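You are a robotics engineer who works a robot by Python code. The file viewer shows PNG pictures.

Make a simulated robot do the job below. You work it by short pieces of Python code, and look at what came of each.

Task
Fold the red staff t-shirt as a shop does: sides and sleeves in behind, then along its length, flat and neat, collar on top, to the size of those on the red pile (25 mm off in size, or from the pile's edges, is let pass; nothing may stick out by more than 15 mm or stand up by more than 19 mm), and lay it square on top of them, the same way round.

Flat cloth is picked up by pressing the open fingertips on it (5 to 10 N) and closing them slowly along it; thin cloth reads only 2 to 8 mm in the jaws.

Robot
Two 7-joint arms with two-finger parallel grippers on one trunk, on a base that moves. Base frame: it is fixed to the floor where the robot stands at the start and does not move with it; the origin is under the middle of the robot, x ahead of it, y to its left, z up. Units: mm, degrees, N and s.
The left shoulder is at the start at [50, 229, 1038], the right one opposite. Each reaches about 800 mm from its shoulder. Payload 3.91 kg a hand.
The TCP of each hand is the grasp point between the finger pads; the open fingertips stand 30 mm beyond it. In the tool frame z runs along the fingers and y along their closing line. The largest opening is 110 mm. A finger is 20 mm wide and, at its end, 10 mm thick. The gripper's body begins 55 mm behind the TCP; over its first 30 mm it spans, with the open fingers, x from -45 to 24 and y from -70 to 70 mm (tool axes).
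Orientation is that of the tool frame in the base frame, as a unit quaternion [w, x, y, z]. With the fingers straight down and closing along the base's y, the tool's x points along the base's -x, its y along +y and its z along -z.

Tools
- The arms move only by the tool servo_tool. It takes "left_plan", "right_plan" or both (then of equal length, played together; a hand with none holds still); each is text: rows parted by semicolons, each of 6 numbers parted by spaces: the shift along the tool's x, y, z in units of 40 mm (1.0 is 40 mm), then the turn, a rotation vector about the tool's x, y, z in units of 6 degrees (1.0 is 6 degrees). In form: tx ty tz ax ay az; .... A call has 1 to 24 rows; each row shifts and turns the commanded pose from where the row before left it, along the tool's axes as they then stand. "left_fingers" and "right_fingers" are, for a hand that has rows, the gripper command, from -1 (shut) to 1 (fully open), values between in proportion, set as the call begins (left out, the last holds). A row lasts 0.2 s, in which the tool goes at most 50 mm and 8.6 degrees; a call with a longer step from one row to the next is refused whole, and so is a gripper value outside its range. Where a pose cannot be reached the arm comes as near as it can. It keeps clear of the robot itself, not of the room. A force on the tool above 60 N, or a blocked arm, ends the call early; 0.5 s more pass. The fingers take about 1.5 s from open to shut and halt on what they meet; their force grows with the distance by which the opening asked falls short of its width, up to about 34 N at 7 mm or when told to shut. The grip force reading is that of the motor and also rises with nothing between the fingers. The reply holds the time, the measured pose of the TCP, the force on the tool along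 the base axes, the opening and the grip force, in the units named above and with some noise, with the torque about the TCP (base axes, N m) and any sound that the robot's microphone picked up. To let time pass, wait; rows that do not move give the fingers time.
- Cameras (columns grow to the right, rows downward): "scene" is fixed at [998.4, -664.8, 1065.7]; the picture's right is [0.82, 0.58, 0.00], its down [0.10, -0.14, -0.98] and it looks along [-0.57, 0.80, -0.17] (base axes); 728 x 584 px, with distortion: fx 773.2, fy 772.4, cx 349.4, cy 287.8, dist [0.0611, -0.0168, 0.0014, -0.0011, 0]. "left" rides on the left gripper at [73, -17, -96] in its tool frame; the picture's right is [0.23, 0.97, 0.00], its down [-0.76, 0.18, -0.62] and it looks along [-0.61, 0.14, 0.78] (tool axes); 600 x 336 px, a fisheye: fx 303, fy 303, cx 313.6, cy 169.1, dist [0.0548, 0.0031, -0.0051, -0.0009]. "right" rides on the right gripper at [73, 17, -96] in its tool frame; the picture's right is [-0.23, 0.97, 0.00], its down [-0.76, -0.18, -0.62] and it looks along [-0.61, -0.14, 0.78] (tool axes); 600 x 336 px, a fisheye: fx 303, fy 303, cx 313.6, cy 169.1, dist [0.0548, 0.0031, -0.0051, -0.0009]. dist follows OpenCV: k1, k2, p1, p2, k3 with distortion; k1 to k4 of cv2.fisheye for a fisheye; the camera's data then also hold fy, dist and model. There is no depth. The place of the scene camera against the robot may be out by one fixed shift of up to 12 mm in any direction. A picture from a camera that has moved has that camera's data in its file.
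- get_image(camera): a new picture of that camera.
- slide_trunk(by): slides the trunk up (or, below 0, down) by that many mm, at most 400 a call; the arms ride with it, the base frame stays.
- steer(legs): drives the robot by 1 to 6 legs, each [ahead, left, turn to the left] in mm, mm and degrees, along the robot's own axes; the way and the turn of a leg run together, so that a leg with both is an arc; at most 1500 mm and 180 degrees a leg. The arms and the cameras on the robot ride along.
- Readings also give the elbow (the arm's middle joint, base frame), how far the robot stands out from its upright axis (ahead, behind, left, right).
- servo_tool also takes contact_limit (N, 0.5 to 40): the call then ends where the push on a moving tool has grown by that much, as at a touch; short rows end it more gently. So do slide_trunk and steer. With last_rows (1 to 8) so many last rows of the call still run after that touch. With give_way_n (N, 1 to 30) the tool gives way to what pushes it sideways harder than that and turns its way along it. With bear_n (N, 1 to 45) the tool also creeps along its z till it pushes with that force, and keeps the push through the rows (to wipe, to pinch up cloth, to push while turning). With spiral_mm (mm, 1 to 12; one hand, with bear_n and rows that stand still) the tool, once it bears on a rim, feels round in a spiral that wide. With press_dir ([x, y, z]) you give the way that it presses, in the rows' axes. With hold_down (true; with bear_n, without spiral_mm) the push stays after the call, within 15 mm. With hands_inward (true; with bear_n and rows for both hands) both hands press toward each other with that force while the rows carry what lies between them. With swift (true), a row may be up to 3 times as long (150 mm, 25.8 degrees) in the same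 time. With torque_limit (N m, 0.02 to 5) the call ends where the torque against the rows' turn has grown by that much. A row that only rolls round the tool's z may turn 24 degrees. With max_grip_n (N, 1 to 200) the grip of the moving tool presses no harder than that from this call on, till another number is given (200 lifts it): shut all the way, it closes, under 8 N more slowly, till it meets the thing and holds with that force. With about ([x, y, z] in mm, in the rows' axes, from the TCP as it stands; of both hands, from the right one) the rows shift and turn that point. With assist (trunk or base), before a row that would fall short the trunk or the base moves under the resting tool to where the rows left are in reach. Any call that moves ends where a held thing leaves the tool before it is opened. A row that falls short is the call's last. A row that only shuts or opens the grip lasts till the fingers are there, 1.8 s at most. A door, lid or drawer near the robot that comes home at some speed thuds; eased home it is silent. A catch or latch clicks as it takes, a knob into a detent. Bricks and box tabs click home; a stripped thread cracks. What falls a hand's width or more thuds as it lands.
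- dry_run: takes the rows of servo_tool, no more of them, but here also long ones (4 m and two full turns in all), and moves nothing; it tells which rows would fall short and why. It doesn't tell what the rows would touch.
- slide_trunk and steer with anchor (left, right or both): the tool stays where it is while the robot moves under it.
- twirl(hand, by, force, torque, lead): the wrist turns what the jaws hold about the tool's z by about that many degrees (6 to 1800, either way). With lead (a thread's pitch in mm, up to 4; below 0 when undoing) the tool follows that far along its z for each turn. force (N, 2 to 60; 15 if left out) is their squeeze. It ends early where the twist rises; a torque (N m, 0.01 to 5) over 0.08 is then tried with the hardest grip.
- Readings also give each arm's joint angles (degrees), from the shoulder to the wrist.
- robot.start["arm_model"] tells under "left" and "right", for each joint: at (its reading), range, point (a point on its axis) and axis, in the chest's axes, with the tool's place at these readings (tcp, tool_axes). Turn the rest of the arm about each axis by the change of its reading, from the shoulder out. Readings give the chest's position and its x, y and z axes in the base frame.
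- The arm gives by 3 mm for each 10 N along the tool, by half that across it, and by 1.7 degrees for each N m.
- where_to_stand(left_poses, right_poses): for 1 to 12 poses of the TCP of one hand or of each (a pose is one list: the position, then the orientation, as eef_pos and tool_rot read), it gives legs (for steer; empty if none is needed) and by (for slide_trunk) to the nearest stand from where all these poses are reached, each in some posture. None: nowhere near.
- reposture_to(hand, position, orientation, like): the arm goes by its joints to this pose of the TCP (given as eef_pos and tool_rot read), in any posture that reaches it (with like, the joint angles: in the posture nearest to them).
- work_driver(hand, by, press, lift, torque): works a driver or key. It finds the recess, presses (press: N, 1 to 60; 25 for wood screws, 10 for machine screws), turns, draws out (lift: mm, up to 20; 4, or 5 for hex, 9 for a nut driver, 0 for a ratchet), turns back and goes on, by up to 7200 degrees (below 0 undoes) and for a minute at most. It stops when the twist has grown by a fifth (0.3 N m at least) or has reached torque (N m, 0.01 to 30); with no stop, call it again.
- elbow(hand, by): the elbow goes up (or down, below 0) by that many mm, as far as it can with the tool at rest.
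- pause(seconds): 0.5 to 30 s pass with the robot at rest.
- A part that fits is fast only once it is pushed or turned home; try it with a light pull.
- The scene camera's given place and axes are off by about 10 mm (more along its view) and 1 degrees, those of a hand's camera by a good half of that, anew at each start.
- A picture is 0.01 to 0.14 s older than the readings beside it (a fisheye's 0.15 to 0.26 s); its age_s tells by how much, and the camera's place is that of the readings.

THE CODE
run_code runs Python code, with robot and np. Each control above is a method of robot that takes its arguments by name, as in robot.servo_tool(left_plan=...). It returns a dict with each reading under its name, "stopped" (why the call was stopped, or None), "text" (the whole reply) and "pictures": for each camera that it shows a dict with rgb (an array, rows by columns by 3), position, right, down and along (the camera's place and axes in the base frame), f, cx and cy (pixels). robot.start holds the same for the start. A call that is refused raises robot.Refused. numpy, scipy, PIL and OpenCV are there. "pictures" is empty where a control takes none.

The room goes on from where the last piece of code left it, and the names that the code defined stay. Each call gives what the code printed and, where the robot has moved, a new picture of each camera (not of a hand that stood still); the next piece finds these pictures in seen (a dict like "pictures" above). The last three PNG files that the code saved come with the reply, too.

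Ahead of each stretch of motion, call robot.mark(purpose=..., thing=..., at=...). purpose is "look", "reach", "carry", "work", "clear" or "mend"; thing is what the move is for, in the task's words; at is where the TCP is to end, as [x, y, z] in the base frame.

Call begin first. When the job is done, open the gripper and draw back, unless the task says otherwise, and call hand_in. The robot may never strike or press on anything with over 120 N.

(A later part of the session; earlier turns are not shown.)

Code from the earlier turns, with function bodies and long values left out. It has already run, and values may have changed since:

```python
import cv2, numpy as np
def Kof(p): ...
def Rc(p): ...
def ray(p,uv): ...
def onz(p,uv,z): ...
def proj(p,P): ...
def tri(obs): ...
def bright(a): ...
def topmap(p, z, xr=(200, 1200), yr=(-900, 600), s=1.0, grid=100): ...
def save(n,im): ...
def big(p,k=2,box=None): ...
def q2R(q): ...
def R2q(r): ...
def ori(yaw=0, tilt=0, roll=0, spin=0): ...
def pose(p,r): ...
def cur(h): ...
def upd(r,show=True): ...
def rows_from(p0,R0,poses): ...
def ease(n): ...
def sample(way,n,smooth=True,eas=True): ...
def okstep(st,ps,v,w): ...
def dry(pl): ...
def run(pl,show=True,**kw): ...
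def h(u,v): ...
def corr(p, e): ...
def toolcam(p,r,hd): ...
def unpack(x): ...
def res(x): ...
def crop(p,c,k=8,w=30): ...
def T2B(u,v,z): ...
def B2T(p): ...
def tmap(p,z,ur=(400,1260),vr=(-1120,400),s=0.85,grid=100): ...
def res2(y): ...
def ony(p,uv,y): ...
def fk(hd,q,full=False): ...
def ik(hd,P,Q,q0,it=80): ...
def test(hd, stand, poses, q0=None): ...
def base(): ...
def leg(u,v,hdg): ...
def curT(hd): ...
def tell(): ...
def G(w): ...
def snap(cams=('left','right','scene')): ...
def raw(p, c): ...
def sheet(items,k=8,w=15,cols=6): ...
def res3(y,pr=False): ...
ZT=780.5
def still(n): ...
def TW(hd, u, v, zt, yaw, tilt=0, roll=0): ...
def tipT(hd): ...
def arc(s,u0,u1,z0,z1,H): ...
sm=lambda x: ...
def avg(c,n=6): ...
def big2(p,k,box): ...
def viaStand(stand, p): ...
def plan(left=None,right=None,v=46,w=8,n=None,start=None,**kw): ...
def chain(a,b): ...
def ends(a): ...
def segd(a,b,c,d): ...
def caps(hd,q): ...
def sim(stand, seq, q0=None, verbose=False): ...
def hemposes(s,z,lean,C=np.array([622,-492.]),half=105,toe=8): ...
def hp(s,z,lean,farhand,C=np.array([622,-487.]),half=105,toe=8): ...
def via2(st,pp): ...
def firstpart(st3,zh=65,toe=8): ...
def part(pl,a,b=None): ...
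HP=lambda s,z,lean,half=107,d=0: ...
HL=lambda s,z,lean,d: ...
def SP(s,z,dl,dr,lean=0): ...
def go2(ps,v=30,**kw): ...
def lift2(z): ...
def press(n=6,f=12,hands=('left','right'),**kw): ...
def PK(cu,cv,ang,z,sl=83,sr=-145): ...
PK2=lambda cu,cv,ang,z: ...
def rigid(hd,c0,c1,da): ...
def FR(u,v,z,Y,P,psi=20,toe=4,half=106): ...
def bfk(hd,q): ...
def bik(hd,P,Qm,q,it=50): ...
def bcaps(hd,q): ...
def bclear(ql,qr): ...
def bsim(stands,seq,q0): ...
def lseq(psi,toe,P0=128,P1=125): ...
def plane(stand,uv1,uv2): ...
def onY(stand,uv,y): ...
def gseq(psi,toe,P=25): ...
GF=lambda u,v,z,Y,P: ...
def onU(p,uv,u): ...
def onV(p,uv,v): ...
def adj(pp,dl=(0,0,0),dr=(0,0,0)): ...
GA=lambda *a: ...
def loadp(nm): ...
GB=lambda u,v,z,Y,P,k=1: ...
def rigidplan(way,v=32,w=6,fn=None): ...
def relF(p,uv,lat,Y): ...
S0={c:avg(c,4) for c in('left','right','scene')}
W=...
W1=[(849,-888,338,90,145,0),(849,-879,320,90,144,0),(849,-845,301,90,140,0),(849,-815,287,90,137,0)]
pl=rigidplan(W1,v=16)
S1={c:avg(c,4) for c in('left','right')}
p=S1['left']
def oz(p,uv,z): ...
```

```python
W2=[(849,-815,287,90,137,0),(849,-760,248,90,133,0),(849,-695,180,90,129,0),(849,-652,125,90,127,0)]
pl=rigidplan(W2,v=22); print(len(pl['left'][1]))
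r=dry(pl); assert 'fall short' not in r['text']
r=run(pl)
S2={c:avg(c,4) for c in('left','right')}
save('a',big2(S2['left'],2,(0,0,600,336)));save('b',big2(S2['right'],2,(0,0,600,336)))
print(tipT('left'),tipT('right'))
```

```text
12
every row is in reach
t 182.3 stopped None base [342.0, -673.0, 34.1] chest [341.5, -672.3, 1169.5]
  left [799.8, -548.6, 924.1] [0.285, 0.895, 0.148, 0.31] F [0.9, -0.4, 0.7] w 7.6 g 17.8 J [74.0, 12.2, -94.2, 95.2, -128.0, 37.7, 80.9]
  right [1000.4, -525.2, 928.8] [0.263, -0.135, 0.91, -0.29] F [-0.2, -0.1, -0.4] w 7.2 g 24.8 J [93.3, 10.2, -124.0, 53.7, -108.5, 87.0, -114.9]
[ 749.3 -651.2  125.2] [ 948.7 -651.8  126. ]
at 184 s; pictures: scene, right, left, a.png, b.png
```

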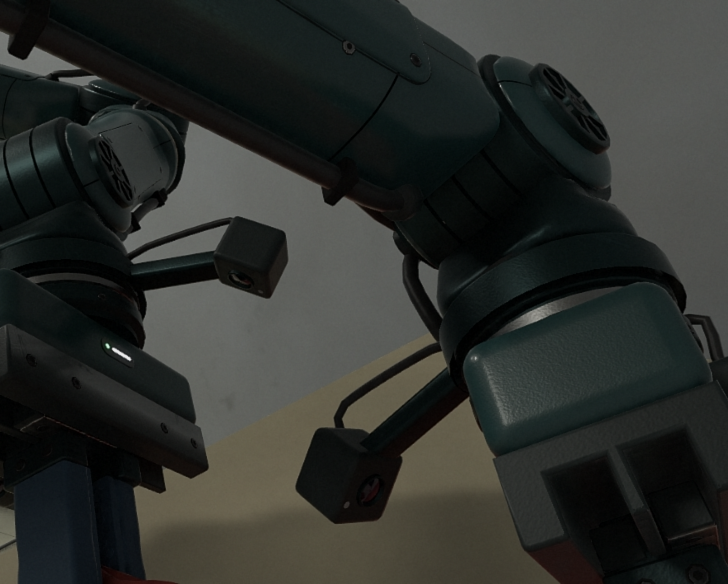

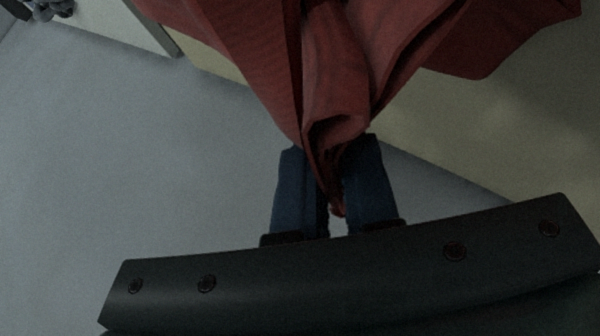

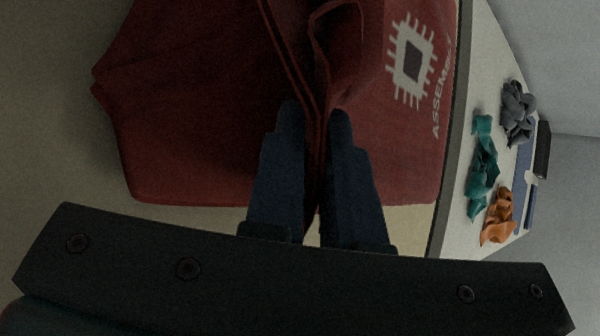

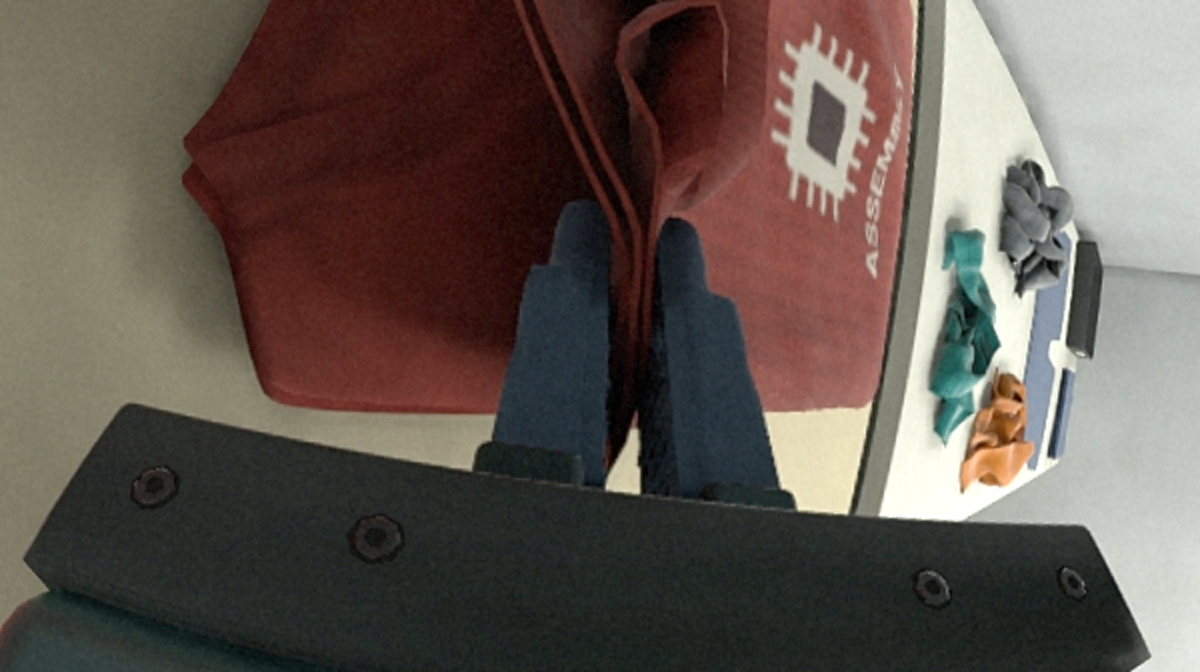

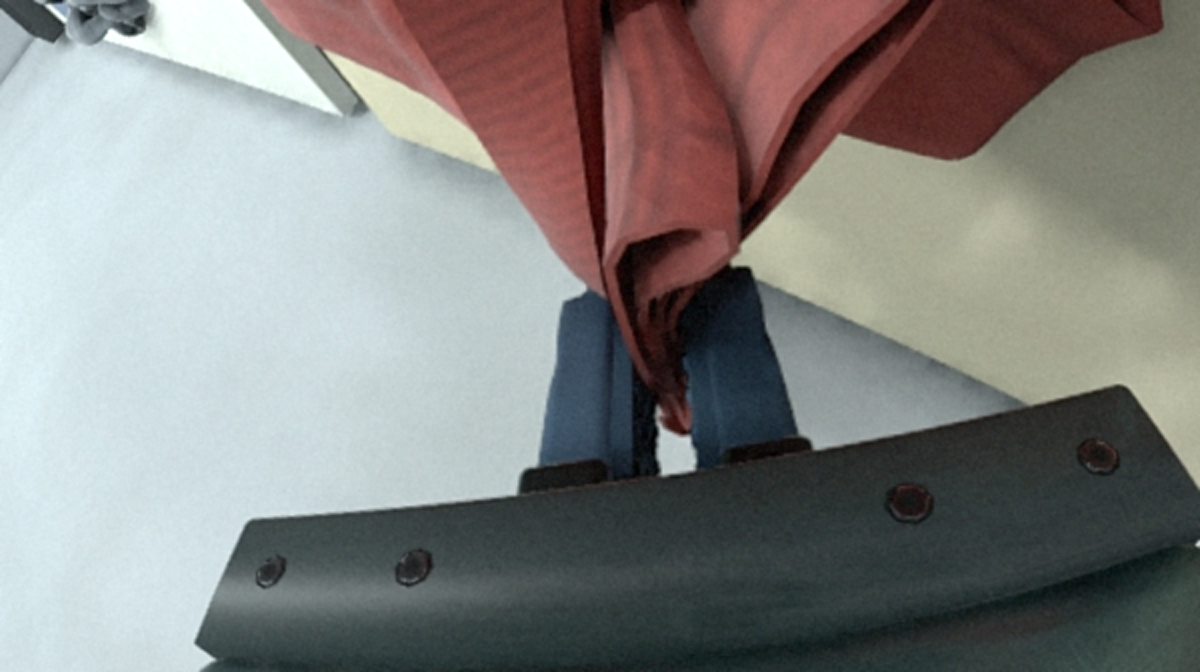

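```python
p=S2['left']; print(B2T(p['position'])-[0,0,ZT],B2T(S2['right']['position'])-[0,0,ZT])
for z in(55,65,75): print(z,oz(p,np.array([(873,398),(893,290),(908,150),(914,30),(865,408),(770,412),(826,122)])/2,z).tolist())
print('pile L',oz(p,np.array([(184,143),(268,392),(350,408),(490,412),(272,0)])/2,40).tolist())
print('pile R',oz(S2['right'],np.array([(1160,28),(965,155),(845,135)])/2,40).tolist())
def bright(P_,g=0.7):
    q=dict(P_); a=np.array(q['rgb'],float); q['rgb']=(np.clip(a/np.percentile(a,99.5),0,1)**g*255).astype('uint8'); return q
save('a',np.array(tmap(bright(p),ZT+40,(640,1040),(-1000,-500),2,50)))
save('b',np.array(tmap(bright(p),ZT+66,(640,1040),(-1000,-500),2,50)))
save('c',np.array(tmap(bright(S2['right']),ZT+40,(740,1140),(-1000,-500),2,50)))
```

```text
[ 734.4 -556.6  227.1] [ 820.1 -598.6  178.8]
55 [[706.5, -989.5, 55.0], [788.5, -994.6, 55.0], [897.8, -992.6, 55.0], [1000.8, -989.0, 55.0], [699.0, -977.5, 55.0], [696.8, -844.4, 55.0], [867.4, -859.5, 55.0]]
65 [[708.1, -964.3, 65.0], [785.3, -969.1, 65.0], [888.3, -967.3, 65.0], [985.3, -963.9, 65.0], [701.0, -953.0, 65.0], [699.0, -827.7, 65.0], [859.6, -841.9, 65.0]]
75 [[709.7, -939.2, 75.0], [782.2, -943.7, 75.0], [878.8, -941.9, 75.0], [969.8, -938.7, 75.0], [703.1, -928.6, 75.0], [701.2, -811.0, 75.0], [851.9, -824.3, 75.0]]
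pile L [[763.4, -561.4, 40.0], [696.4, -596.6, 40.0], [692.6, -623.7, 40.0], [692.6, -677.5, 40.0], [810.7, -575.4, 40.0]]
pile R [[908.5, -558.5, 40.0], [980.2, -590.5, 40.0], [993.0, -631.5, 40.0]]
Traceback (most recent call last):
  File "code87", line 7, in <module>
    save('a',np.array(tmap(bright(p),ZT+40,(640,1040),(-1000,-500),2,50)))
                      ~~~~^^^^^^^^^^^^^^^^^^^^^^^^^^^^^^^^^^^^^^^^^^^^^^
  File "code10", line 12, in tmap
    return topmap(q,z,ur,vr,s,grid)
  File "code2", line 39, in topmap
    im=cv2.remap(bright(p['rgb']),uv[:,0].reshape(X.shape),uv[:,1].reshape(X.shape),cv2.INTER_CUBIC)
                 ~~~~~~^^^^^^^^^^
  File "code87", line 6, in bright
    q=dict(P_); a=np.array(q['rgb'],float); q['rgb']=(np.clip(a/np.percentile(a,99.5),0,1)**g*255).astype('uint8'); return q
ValueError: dictionary update sequence element #0 has length 600; 2 is required
at 184 s; pictures: none, as the robot has not moved
```

```python
def bright(a,g=0.75):
    a=np.array(a,float); return (np.clip(a/np.percentile(a,99.5),0,1)**g*255).astype('uint8')
save('a',np.array(tmap(p,ZT+40,(640,1040),(-1000,-500),2,50)))
save('b',np.array(tmap(p,ZT+85,(640,1040),(-1000,-500),2,50)))
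save('c',big2(p,4,(330,0,500,230)))
for z in(70,80,90,100): print(z,oz(p,np.array([(826,122),(836,218),(818,25),(873,276),(900,70)])/2,z).tolist())
print('pile logo',oz(S1['left'],np.array([(212,30),(300,190)])/2,45).tolist())
```

```text
70 [[855.8, -833.1, 70.0], [808.5, -857.2, 70.0], [905.1, -814.6, 70.0], [786.7, -918.6, 70.0], [933.3, -928.9, 70.0]]
80 [[848.0, -815.5, 80.0], [803.8, -838.0, 80.0], [894.2, -798.2, 80.0], [783.4, -895.6, 80.0], [920.6, -905.2, 80.0]]
90 [[840.3, -797.9, 90.0], [799.1, -818.9, 90.0], [883.3, -781.8, 90.0], [780.0, -872.5, 90.0], [907.9, -881.5, 90.0]]
100 [[832.6, -780.3, 100.0], [794.3, -799.8, 100.0], [872.5, -765.3, 100.0], [776.7, -849.5, 100.0], [895.3, -857.8, 100.0]]
pile logo [[844.0, -770.8, 45.0], [775.4, -840.1, 45.0]]
at 184 s; pictures: a.png, b.png, c.png
```

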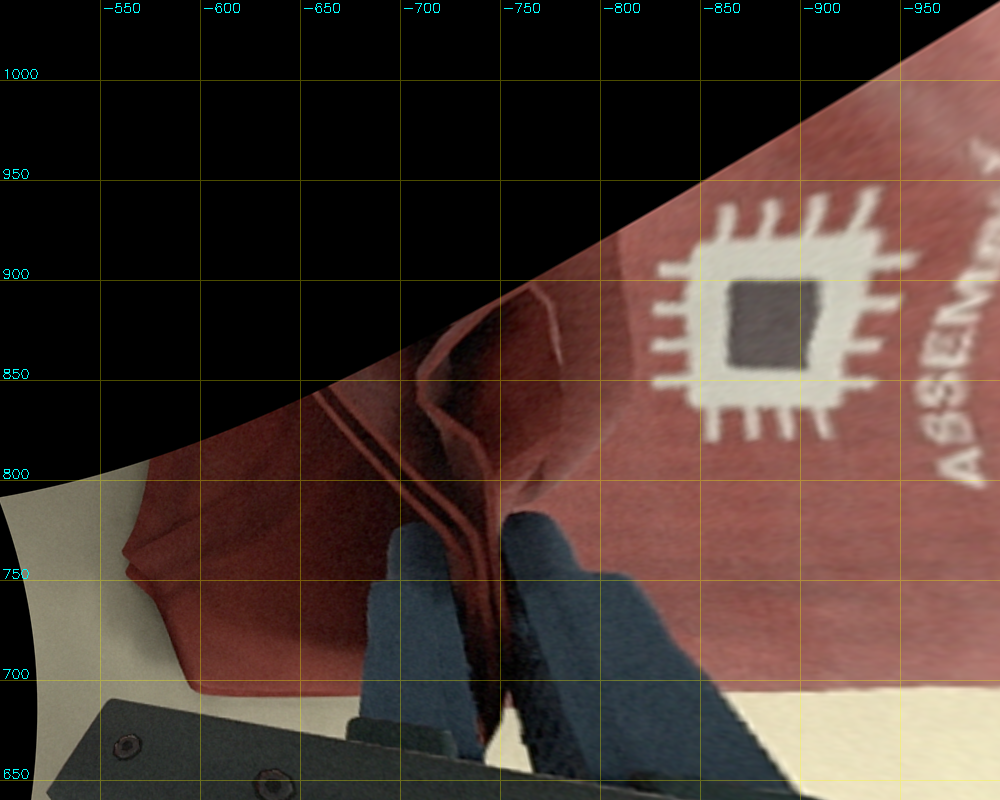

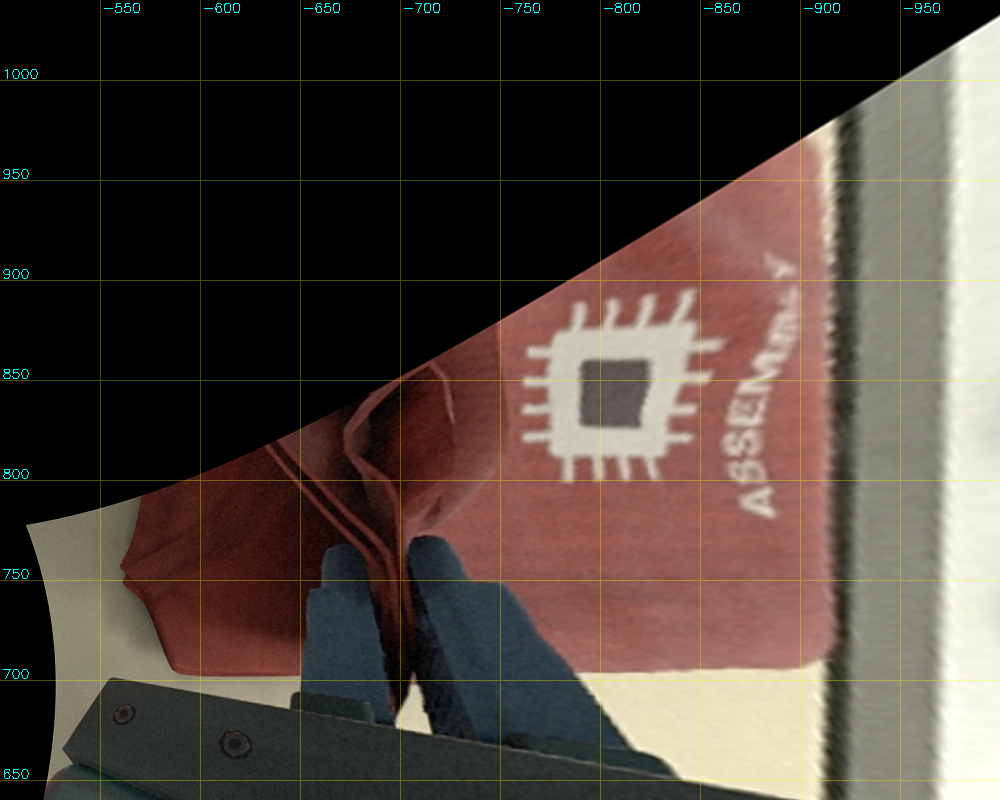

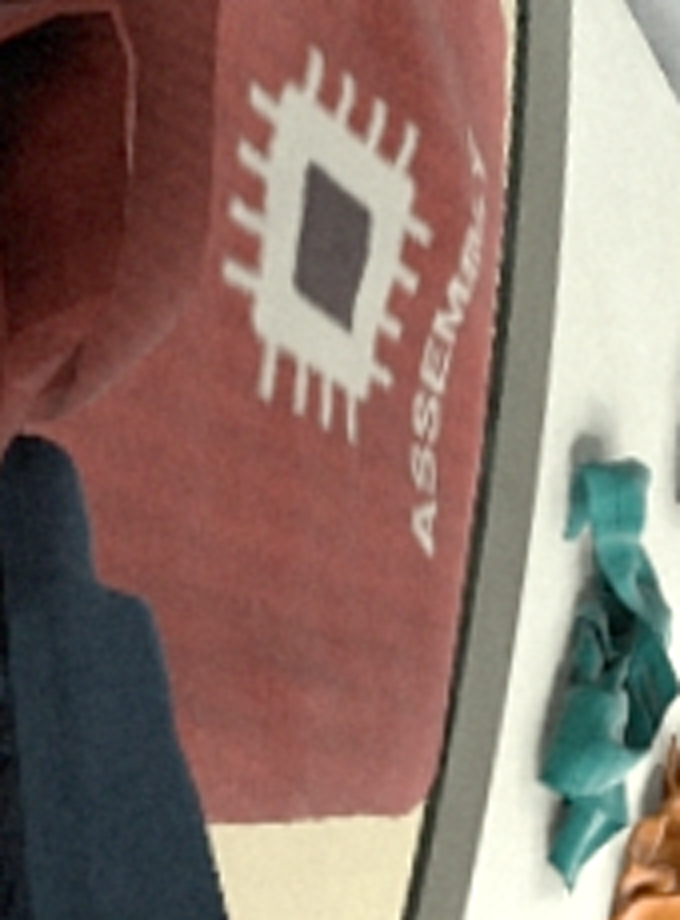

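```python
W3=[(849,-652,125,90,127,0),(848.5,-634,96,90,127,0),(848,-622,70,90,127,0)]
pl=rigidplan(W3,v=15); print(len(pl['left'][1]))
r=dry(pl); assert 'fall short' not in r['text']
r=run(pl)
S3={c:avg(c,4) for c in('left','right')}
save('a',big2(S3['left'],2,(0,0,600,336)));save('b',big2(S3['right'],2,(0,0,600,336)))
print(tipT('left'),tipT('right'))
```

```text
6
every row is in reach
t 186.4 stopped None base [342.0, -673.0, 34.1] chest [341.3, -672.5, 1169.0]
  left [794.9, -519.5, 869.3] [0.283, 0.895, 0.148, 0.311] F [0.6, -0.9, 1.9] w 8.0 g 18.5 J [69.5, 15.2, -97.5, 91.6, -130.1, 30.7, 77.1]
  right [995.7, -495.4, 873.2] [0.262, -0.135, 0.91, -0.291] F [0.0, -0.2, 0.0] w 7.2 g 24.8 J [83.3, 0.3, -124.4, 34.9, -109.0, 82.9, -118.8]
[ 747.9 -621.6   70.4] [ 947.4 -621.7   70.4]
at 187 s; pictures: scene, right, left, a.png, b.png
```

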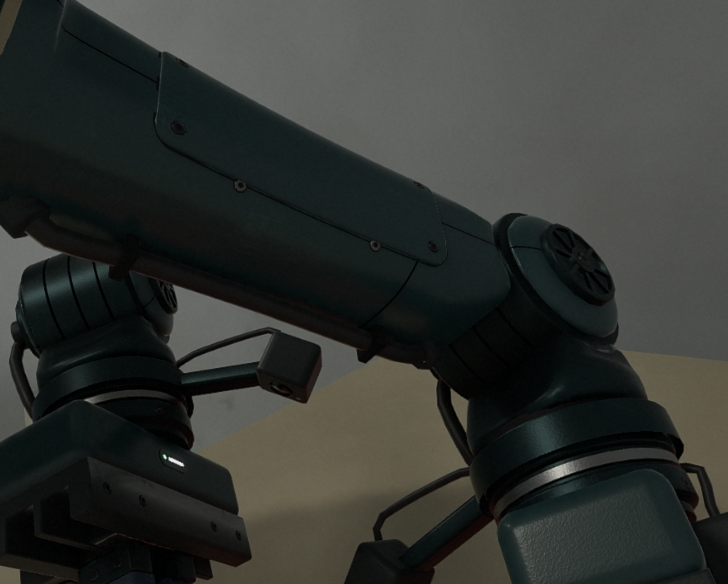

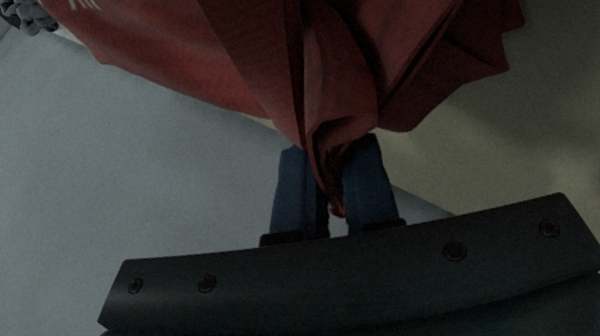

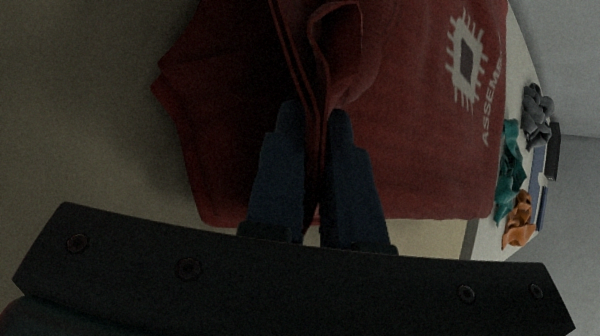

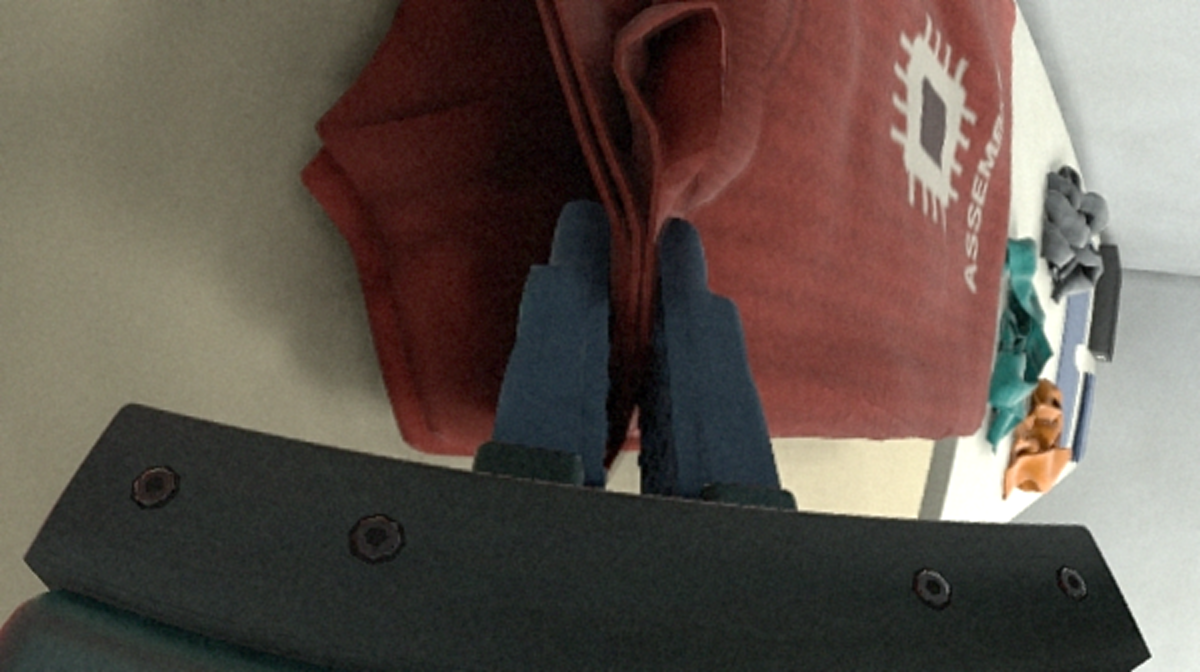

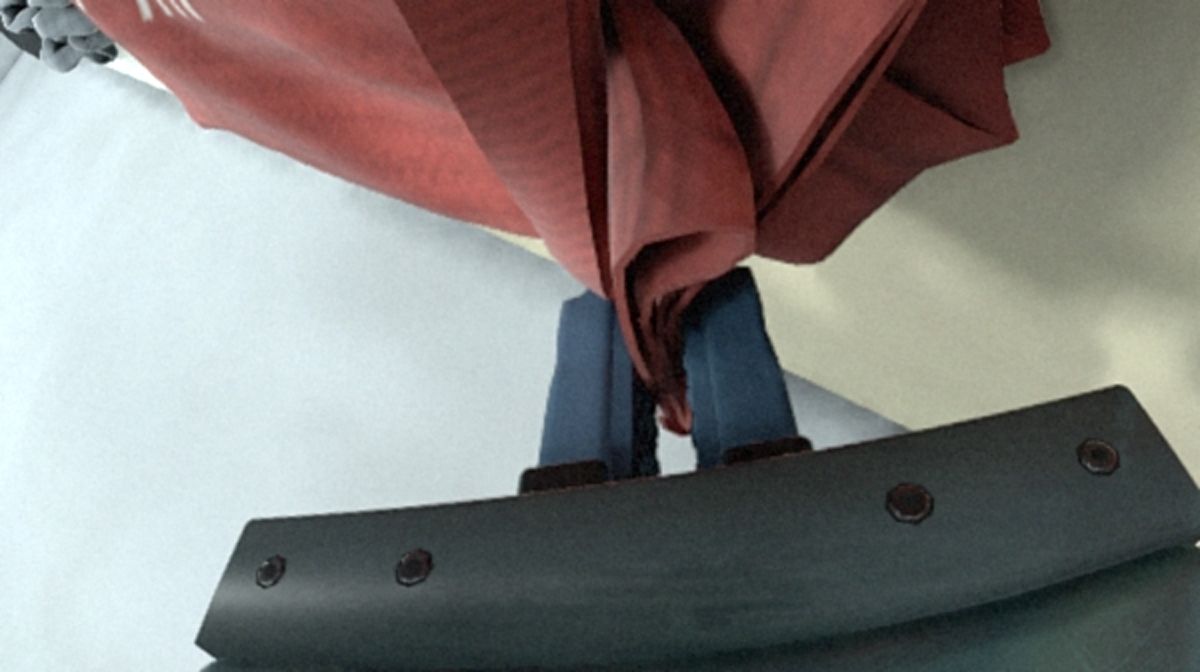

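```python
def T3(*obs):
    X,e=tri([(p_,np.array(uv,float)/2) for p_,uv in obs]); return np.round(B2T(X)-[0,0,ZT],1).tolist(),[x.tolist() for x in e]
a,b=S2['left'],S3['left']
print('neck top',T3((a,(185,143)),(b,(316,126))))
print('neck low',T3((a,(183,180)),(b,(302,178))))
print('logo',T3((a,(826,122)),(b,(932,122))))
print('A',T3((a,(873,276)),(b,(971,291))))
print('corner',T3((a,(870,402)),(b,(979,428))))
print('neck R',T3((S2['right'],(1161,28)),(S3['right'],(1017,138))))
for z in(65,75,85,95): print(z,oz(b,np.array([(980,425),(1003,290),(1012,150),(1016,20),(950,438),(780,437),(932,122)])/2,z).tolist())
for z in(65,75,85): print('R',z,oz(S3['right'],np.array([(200,125),(80,5),(380,195),(535,237)])/2,z).tolist())
print('pile shoulder',oz(b,np.array([(408,443),(470,455)])/2,25).tolist(),oz(S3['right'],np.array([(820,262),(760,257)])/2,40).tolist())
save('a',np.array(tmap(b,ZT+85,(640,1040),(-1000,-500),2,50)))
save('b',np.array(tmap(b,ZT+40,(640,1040),(-1000,-500),2,50)))
save('c',np.array(tmap(S3['right'],ZT+40,(740,1140),(-1000,-500),2,50)))
```

```text
neck top ([767.2, -562.0, 19.8], [[-0.2, -1.0], [0.1, 1.3]])
neck low ([757.0, -564.6, 3.0], [[0.0, 0.1], [-0.0, -0.2]])
logo ([869.6, -856.6, 56.1], [[-0.1, -2.7], [0.1, 2.8]])
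A ([785.3, -912.2, 72.8], [[-0.0, 0.4], [0.1, -0.4]])
corner ([708.8, -873.5, 99.6], [[-0.6, 2.4], [0.6, -2.5]])
neck R ([914.2, -555.5, 31.3], [[0.4, 0.6], [-0.5, -0.7]])
65 [[696.1, -1037.6, 65.0], [806.6, -1046.3, 65.0], [922.7, -1036.6, 65.0], [1053.2, -1048.5, 65.0], [689.8, -948.8, 65.0], [700.3, -716.5, 65.0], [862.0, -830.7, 65.0]]
75 [[699.5, -990.4, 75.0], [799.7, -998.3, 75.0], [905.0, -989.5, 75.0], [1023.4, -1000.3, 75.0], [693.7, -909.9, 75.0], [703.3, -699.1, 75.0], [850.0, -802.7, 75.0]]
85 [[702.8, -943.3, 85.0], [792.8, -950.3, 85.0], [887.4, -942.4, 85.0], [993.7, -952.1, 85.0], [697.6, -871.0, 85.0], [706.2, -681.6, 85.0], [837.9, -774.7, 85.0]]
95 [[706.1, -896.1, 95.0], [785.9, -902.4, 95.0], [869.7, -895.3, 95.0], [964.0, -903.9, 95.0], [701.5, -832.0, 95.0], [709.2, -664.2, 95.0], [825.9, -746.7, 95.0]]
R 65 [[1070.3, -1095.3, 65.0], [912.3, -1041.5, 65.0], [1035.3, -806.8, 65.0], [997.8, -686.4, 65.0]]
R 75 [[1027.4, -1005.3, 75.0], [896.4, -960.7, 75.0], [998.4, -766.1, 75.0], [967.3, -666.2, 75.0]]
R 85 [[984.4, -915.3, 85.0], [880.5, -879.8, 85.0], [961.4, -725.4, 85.0], [936.7, -646.1, 85.0]]
pile shoulder [[690.9, -597.9, 25.0], [687.2, -617.9, 25.0]] [[983.2, -589.7, 40.0], [996.5, -609.8, 40.0]]
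at 187 s; pictures: a.png, b.png, c.png
```

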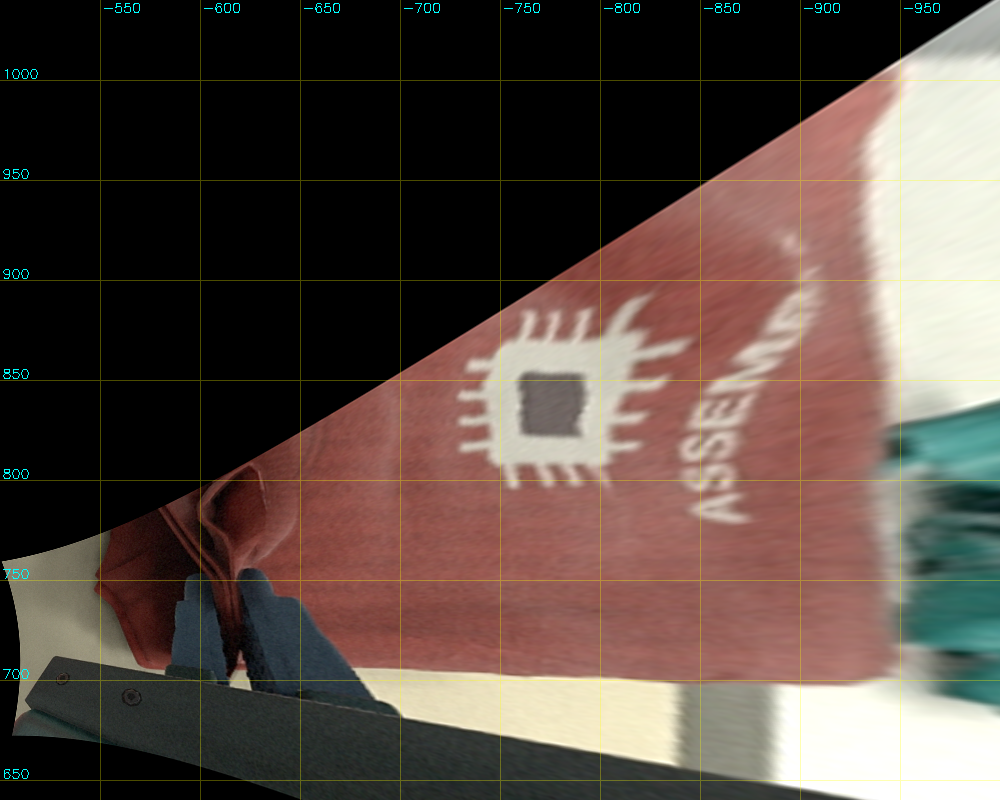

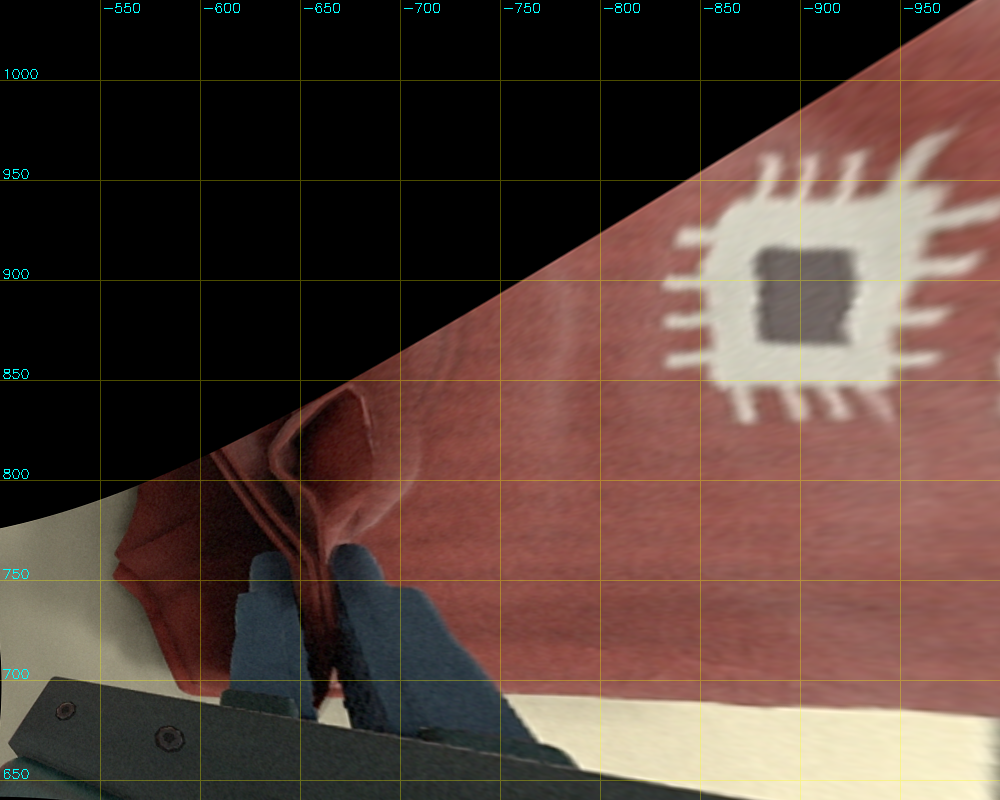

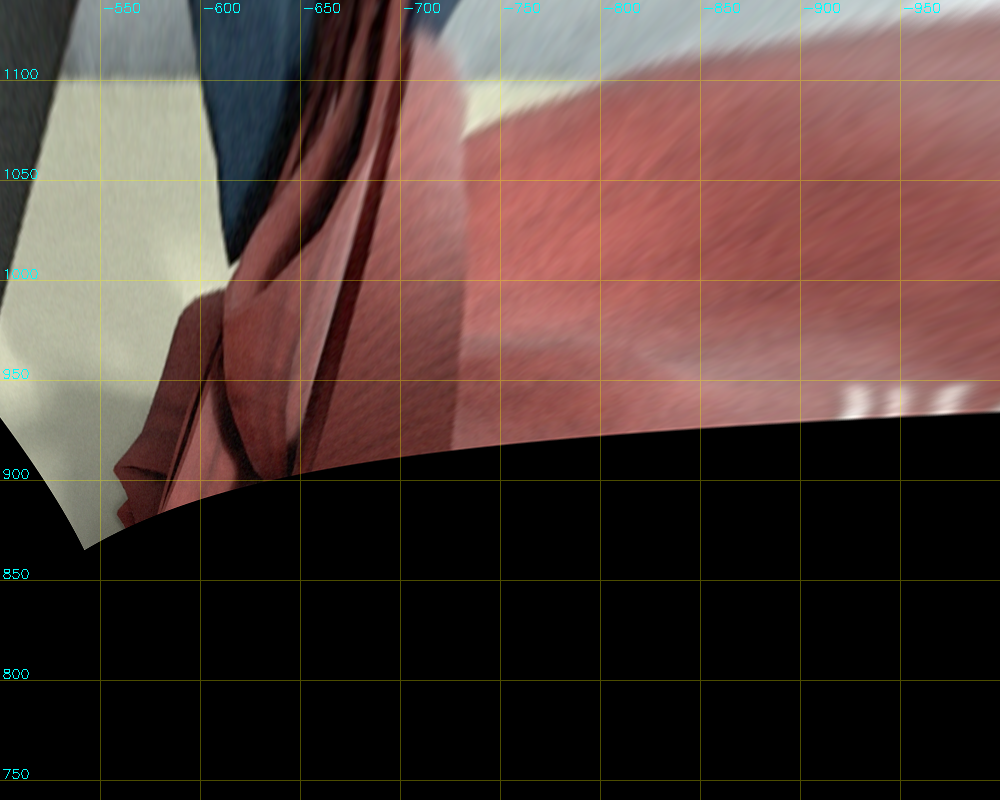

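```python
for Wx in ([(848,-622,70,90,127,0),(848,-618,79,90,126,0),(848,-585,92,90,123,0),(848,-545,112,90,120,0)],
           [(848,-622,70,90,127,0),(848,-618,79,90,126,0),(845,-585,92,90,123,0),(835,-545,115,90,118,0),(830,-530,200,90,110,0)],):
    pl=rigidplan(Wx,v=25); r=dry(pl)
```

```text
right hand would fall short: row 4, 5 (row 4: the arm is stretched; short by 11.0 mm and 1.0 degrees; the last pose is in reach with the trunk moved by -100.0 mm; with assist the robot looks for a place from which the rows are in reach)
every row is in reach
at 187 s; pictures: scene
```

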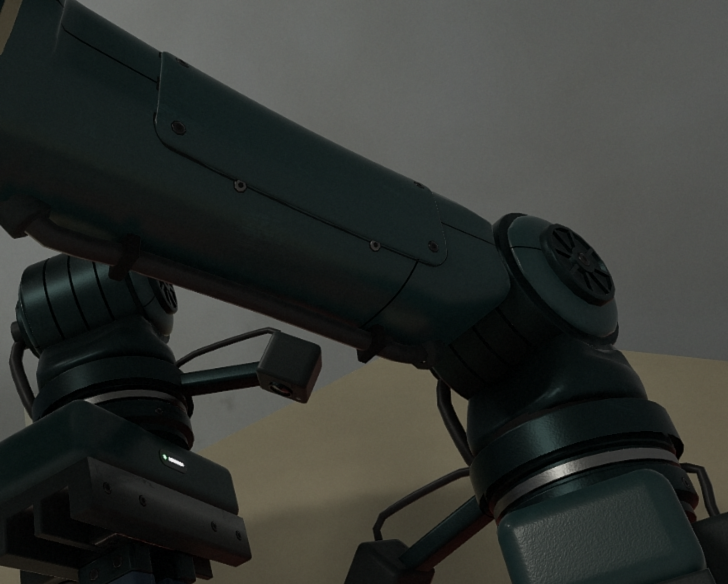

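```python
robot.mark(purpose='clear',thing='red staff t-shirt',at=[float(x) for x in GB(835,-545,118,90,118,0)[0][0]])
pl=rigidplan([(848,-622,70,90,127,0),(848,-623,78,90,127,0)],v=8); print(len(pl['left'][1]))
r=run(pl,False,left_fingers=G(22),right_fingers=G(22),max_grip_n=200)
print(r['left_width'],r['right_width'],r['left_contact_force'],r['right_contact_force'])
pl=rigidplan([(848,-623,78,90,127,0),(847,-612,86,90,126,0),(844,-585,96,90,123,0),(835,-545,118,90,118,0)],v=18); print(len(pl['left'][1]))
r=run(pl,left_fingers=G(38),right_fingers=G(38))
S4={c:avg(c,4) for c in('left','right')}
save('a',big2(S4['left'],2,(0,0,600,336)));save('b',big2(S4['right'],2,(0,0,600,336)))
print(tipT('left'),tipT('right'))
```

```text
3
21.7 22.4 [0.6, -0.2, 0.2] [-0.1, 0.2, -0.5]
7
t 189.6 stopped None base [342.0, -673.0, 34.1] chest [341.3, -672.4, 1168.9]
  left [773.3, -448.2, 918.5] [0.212, 0.916, 0.13, 0.314] F [0.0, 0.0, 0.6] w 37.6 g 0.0 J [80.2, 25.1, -99.2, 100.8, -122.0, 37.4, 71.5]
  right [973.9, -423.8, 921.9] [0.266, -0.117, 0.931, -0.219] F [-0.1, 0.3, -0.3] w 38.4 g 0.0 J [85.6, -8.9, -119.2, 23.2, -105.5, 82.7, -122.2]
[ 734.6 -545.1  117.6] [ 934.1 -544.7  117. ]
at 190 s; pictures: scene, right, left, a.png, b.png
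```

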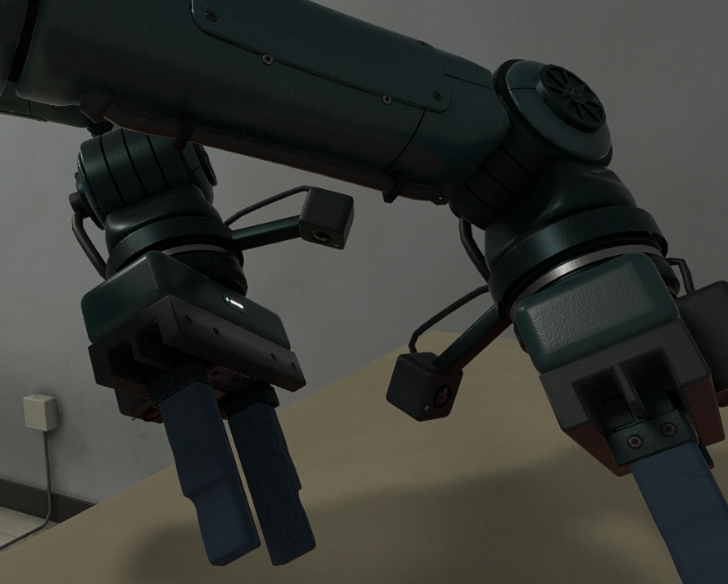

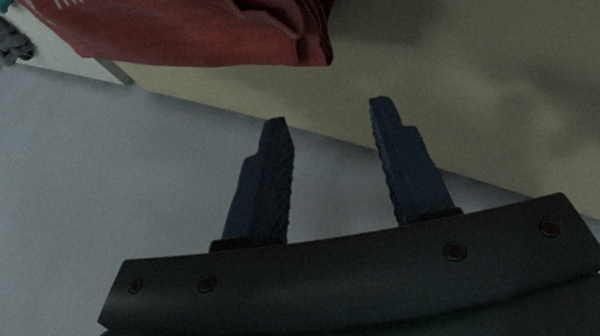

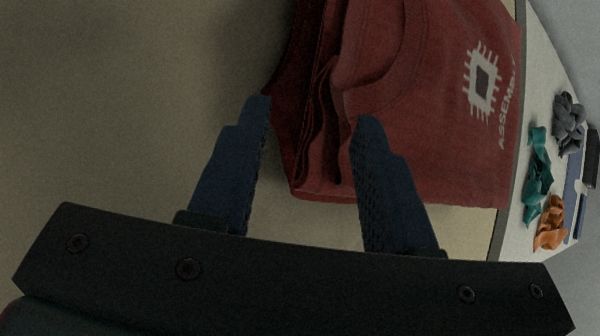

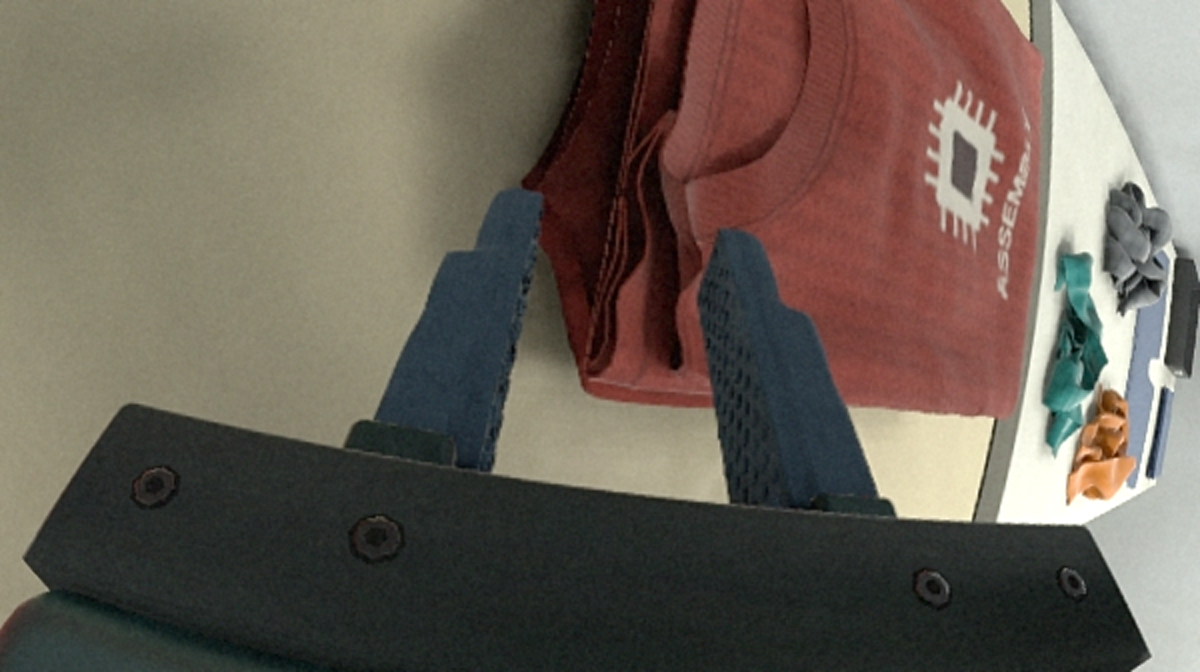

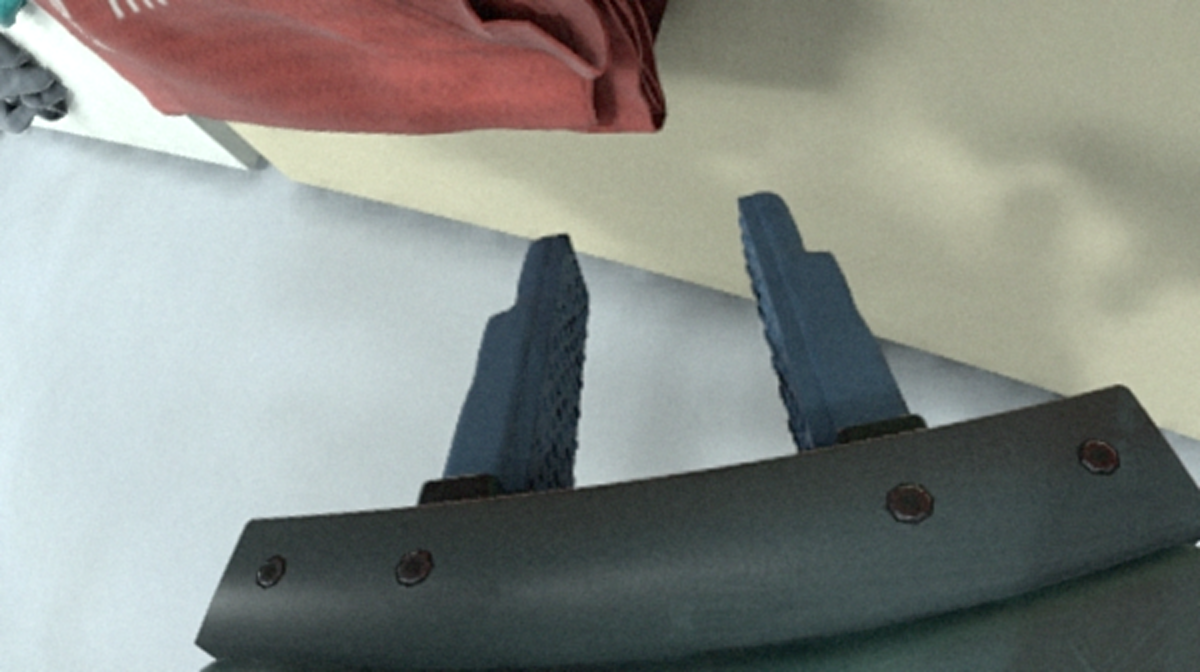

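```python
L4,R4=S4['left'],S4['right']
print(B2T(L4['position'])-[0,0,ZT],B2T(R4['position'])-[0,0,ZT])
print('logo',T3((S3['left'],(932,122)),(L4,(965,163))))
print('A',T3((S3['left'],(971,291)),(L4,(1004,296))))
print('far corner',T3((L4,(1040,50)),(R4,(166,112))))
print('near fold corner',T3((S3['left'],(979,428)),(L4,(1012,412))))
for z in(60,75,90,105): print(z,'L',oz(L4,np.array([(662,160),(585,372),(678,368),(678,300),(785,130),(622,200)])/2,z).tolist())
for z in(60,75,90,105): print(z,'R',oz(R4,np.array([(662,127),(597,75),(595,125),(400,134),(166,112)])/2,z).tolist())
save('a',big2(L4,4,(240,0,480,230)));save('b',big2(R4,4,(60,0,360,100)))
save('c',np.array(tmap(L4,ZT+85,(640,1040),(-1000,-500),2,50)))
```

```text
[ 718.8 -467.6  233. ] [ 805.5 -500.1  177.2]
logo ([847.0, -799.3, 77.0], [[0.6, 1.4], [-0.5, -1.1]])
A ([779.0, -871.1, 83.5], [[-0.0, 0.1], [0.0, -0.1]])
far corner ([999.4, -948.9, 70.0], [[-2.2, 1.3], [-0.6, 3.1]])
near fold corner ([704.6, -887.6, 96.4], [[-0.2, 0.3], [0.2, -0.3]])
60 L [[779.1, -594.1, 60.0], [700.3, -576.9, 60.0], [705.4, -617.5, 60.0], [730.5, -612.0, 60.0], [812.9, -656.5, 60.0], [760.4, -580.1, 60.0]]
75 L [[773.8, -583.1, 75.0], [701.9, -567.4, 75.0], [706.6, -604.5, 75.0], [729.5, -599.4, 75.0], [804.8, -640.1, 75.0], [756.8, -570.3, 75.0]]
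90 L [[768.6, -572.1, 90.0], [703.5, -557.9, 90.0], [707.7, -591.5, 90.0], [728.5, -586.9, 90.0], [796.6, -623.7, 90.0], [753.2, -560.6, 90.0]]
105 L [[763.4, -561.2, 105.0], [705.1, -548.5, 105.0], [708.9, -578.5, 105.0], [727.5, -574.4, 105.0], [788.4, -607.3, 105.0], [749.6, -550.8, 105.0]]
60 R [[964.1, -570.0, 60.0], [942.3, -588.4, 60.0], [969.8, -596.9, 60.0], [999.4, -712.0, 60.0], [1007.7, -973.2, 60.0]]
75 R [[943.8, -561.0, 75.0], [924.7, -577.1, 75.0], [948.8, -584.5, 75.0], [974.6, -684.8, 75.0], [981.9, -912.6, 75.0]]
90 R [[923.5, -552.1, 90.0], [907.2, -565.8, 90.0], [927.7, -572.1, 90.0], [949.7, -657.7, 90.0], [956.0, -852.0, 90.0]]
105 R [[903.2, -543.1, 105.0], [889.7, -554.5, 105.0], [906.7, -559.7, 105.0], [924.9, -630.6, 105.0], [930.1, -791.5, 105.0]]
at 190 s; pictures: a.png, b.png, c.png
```

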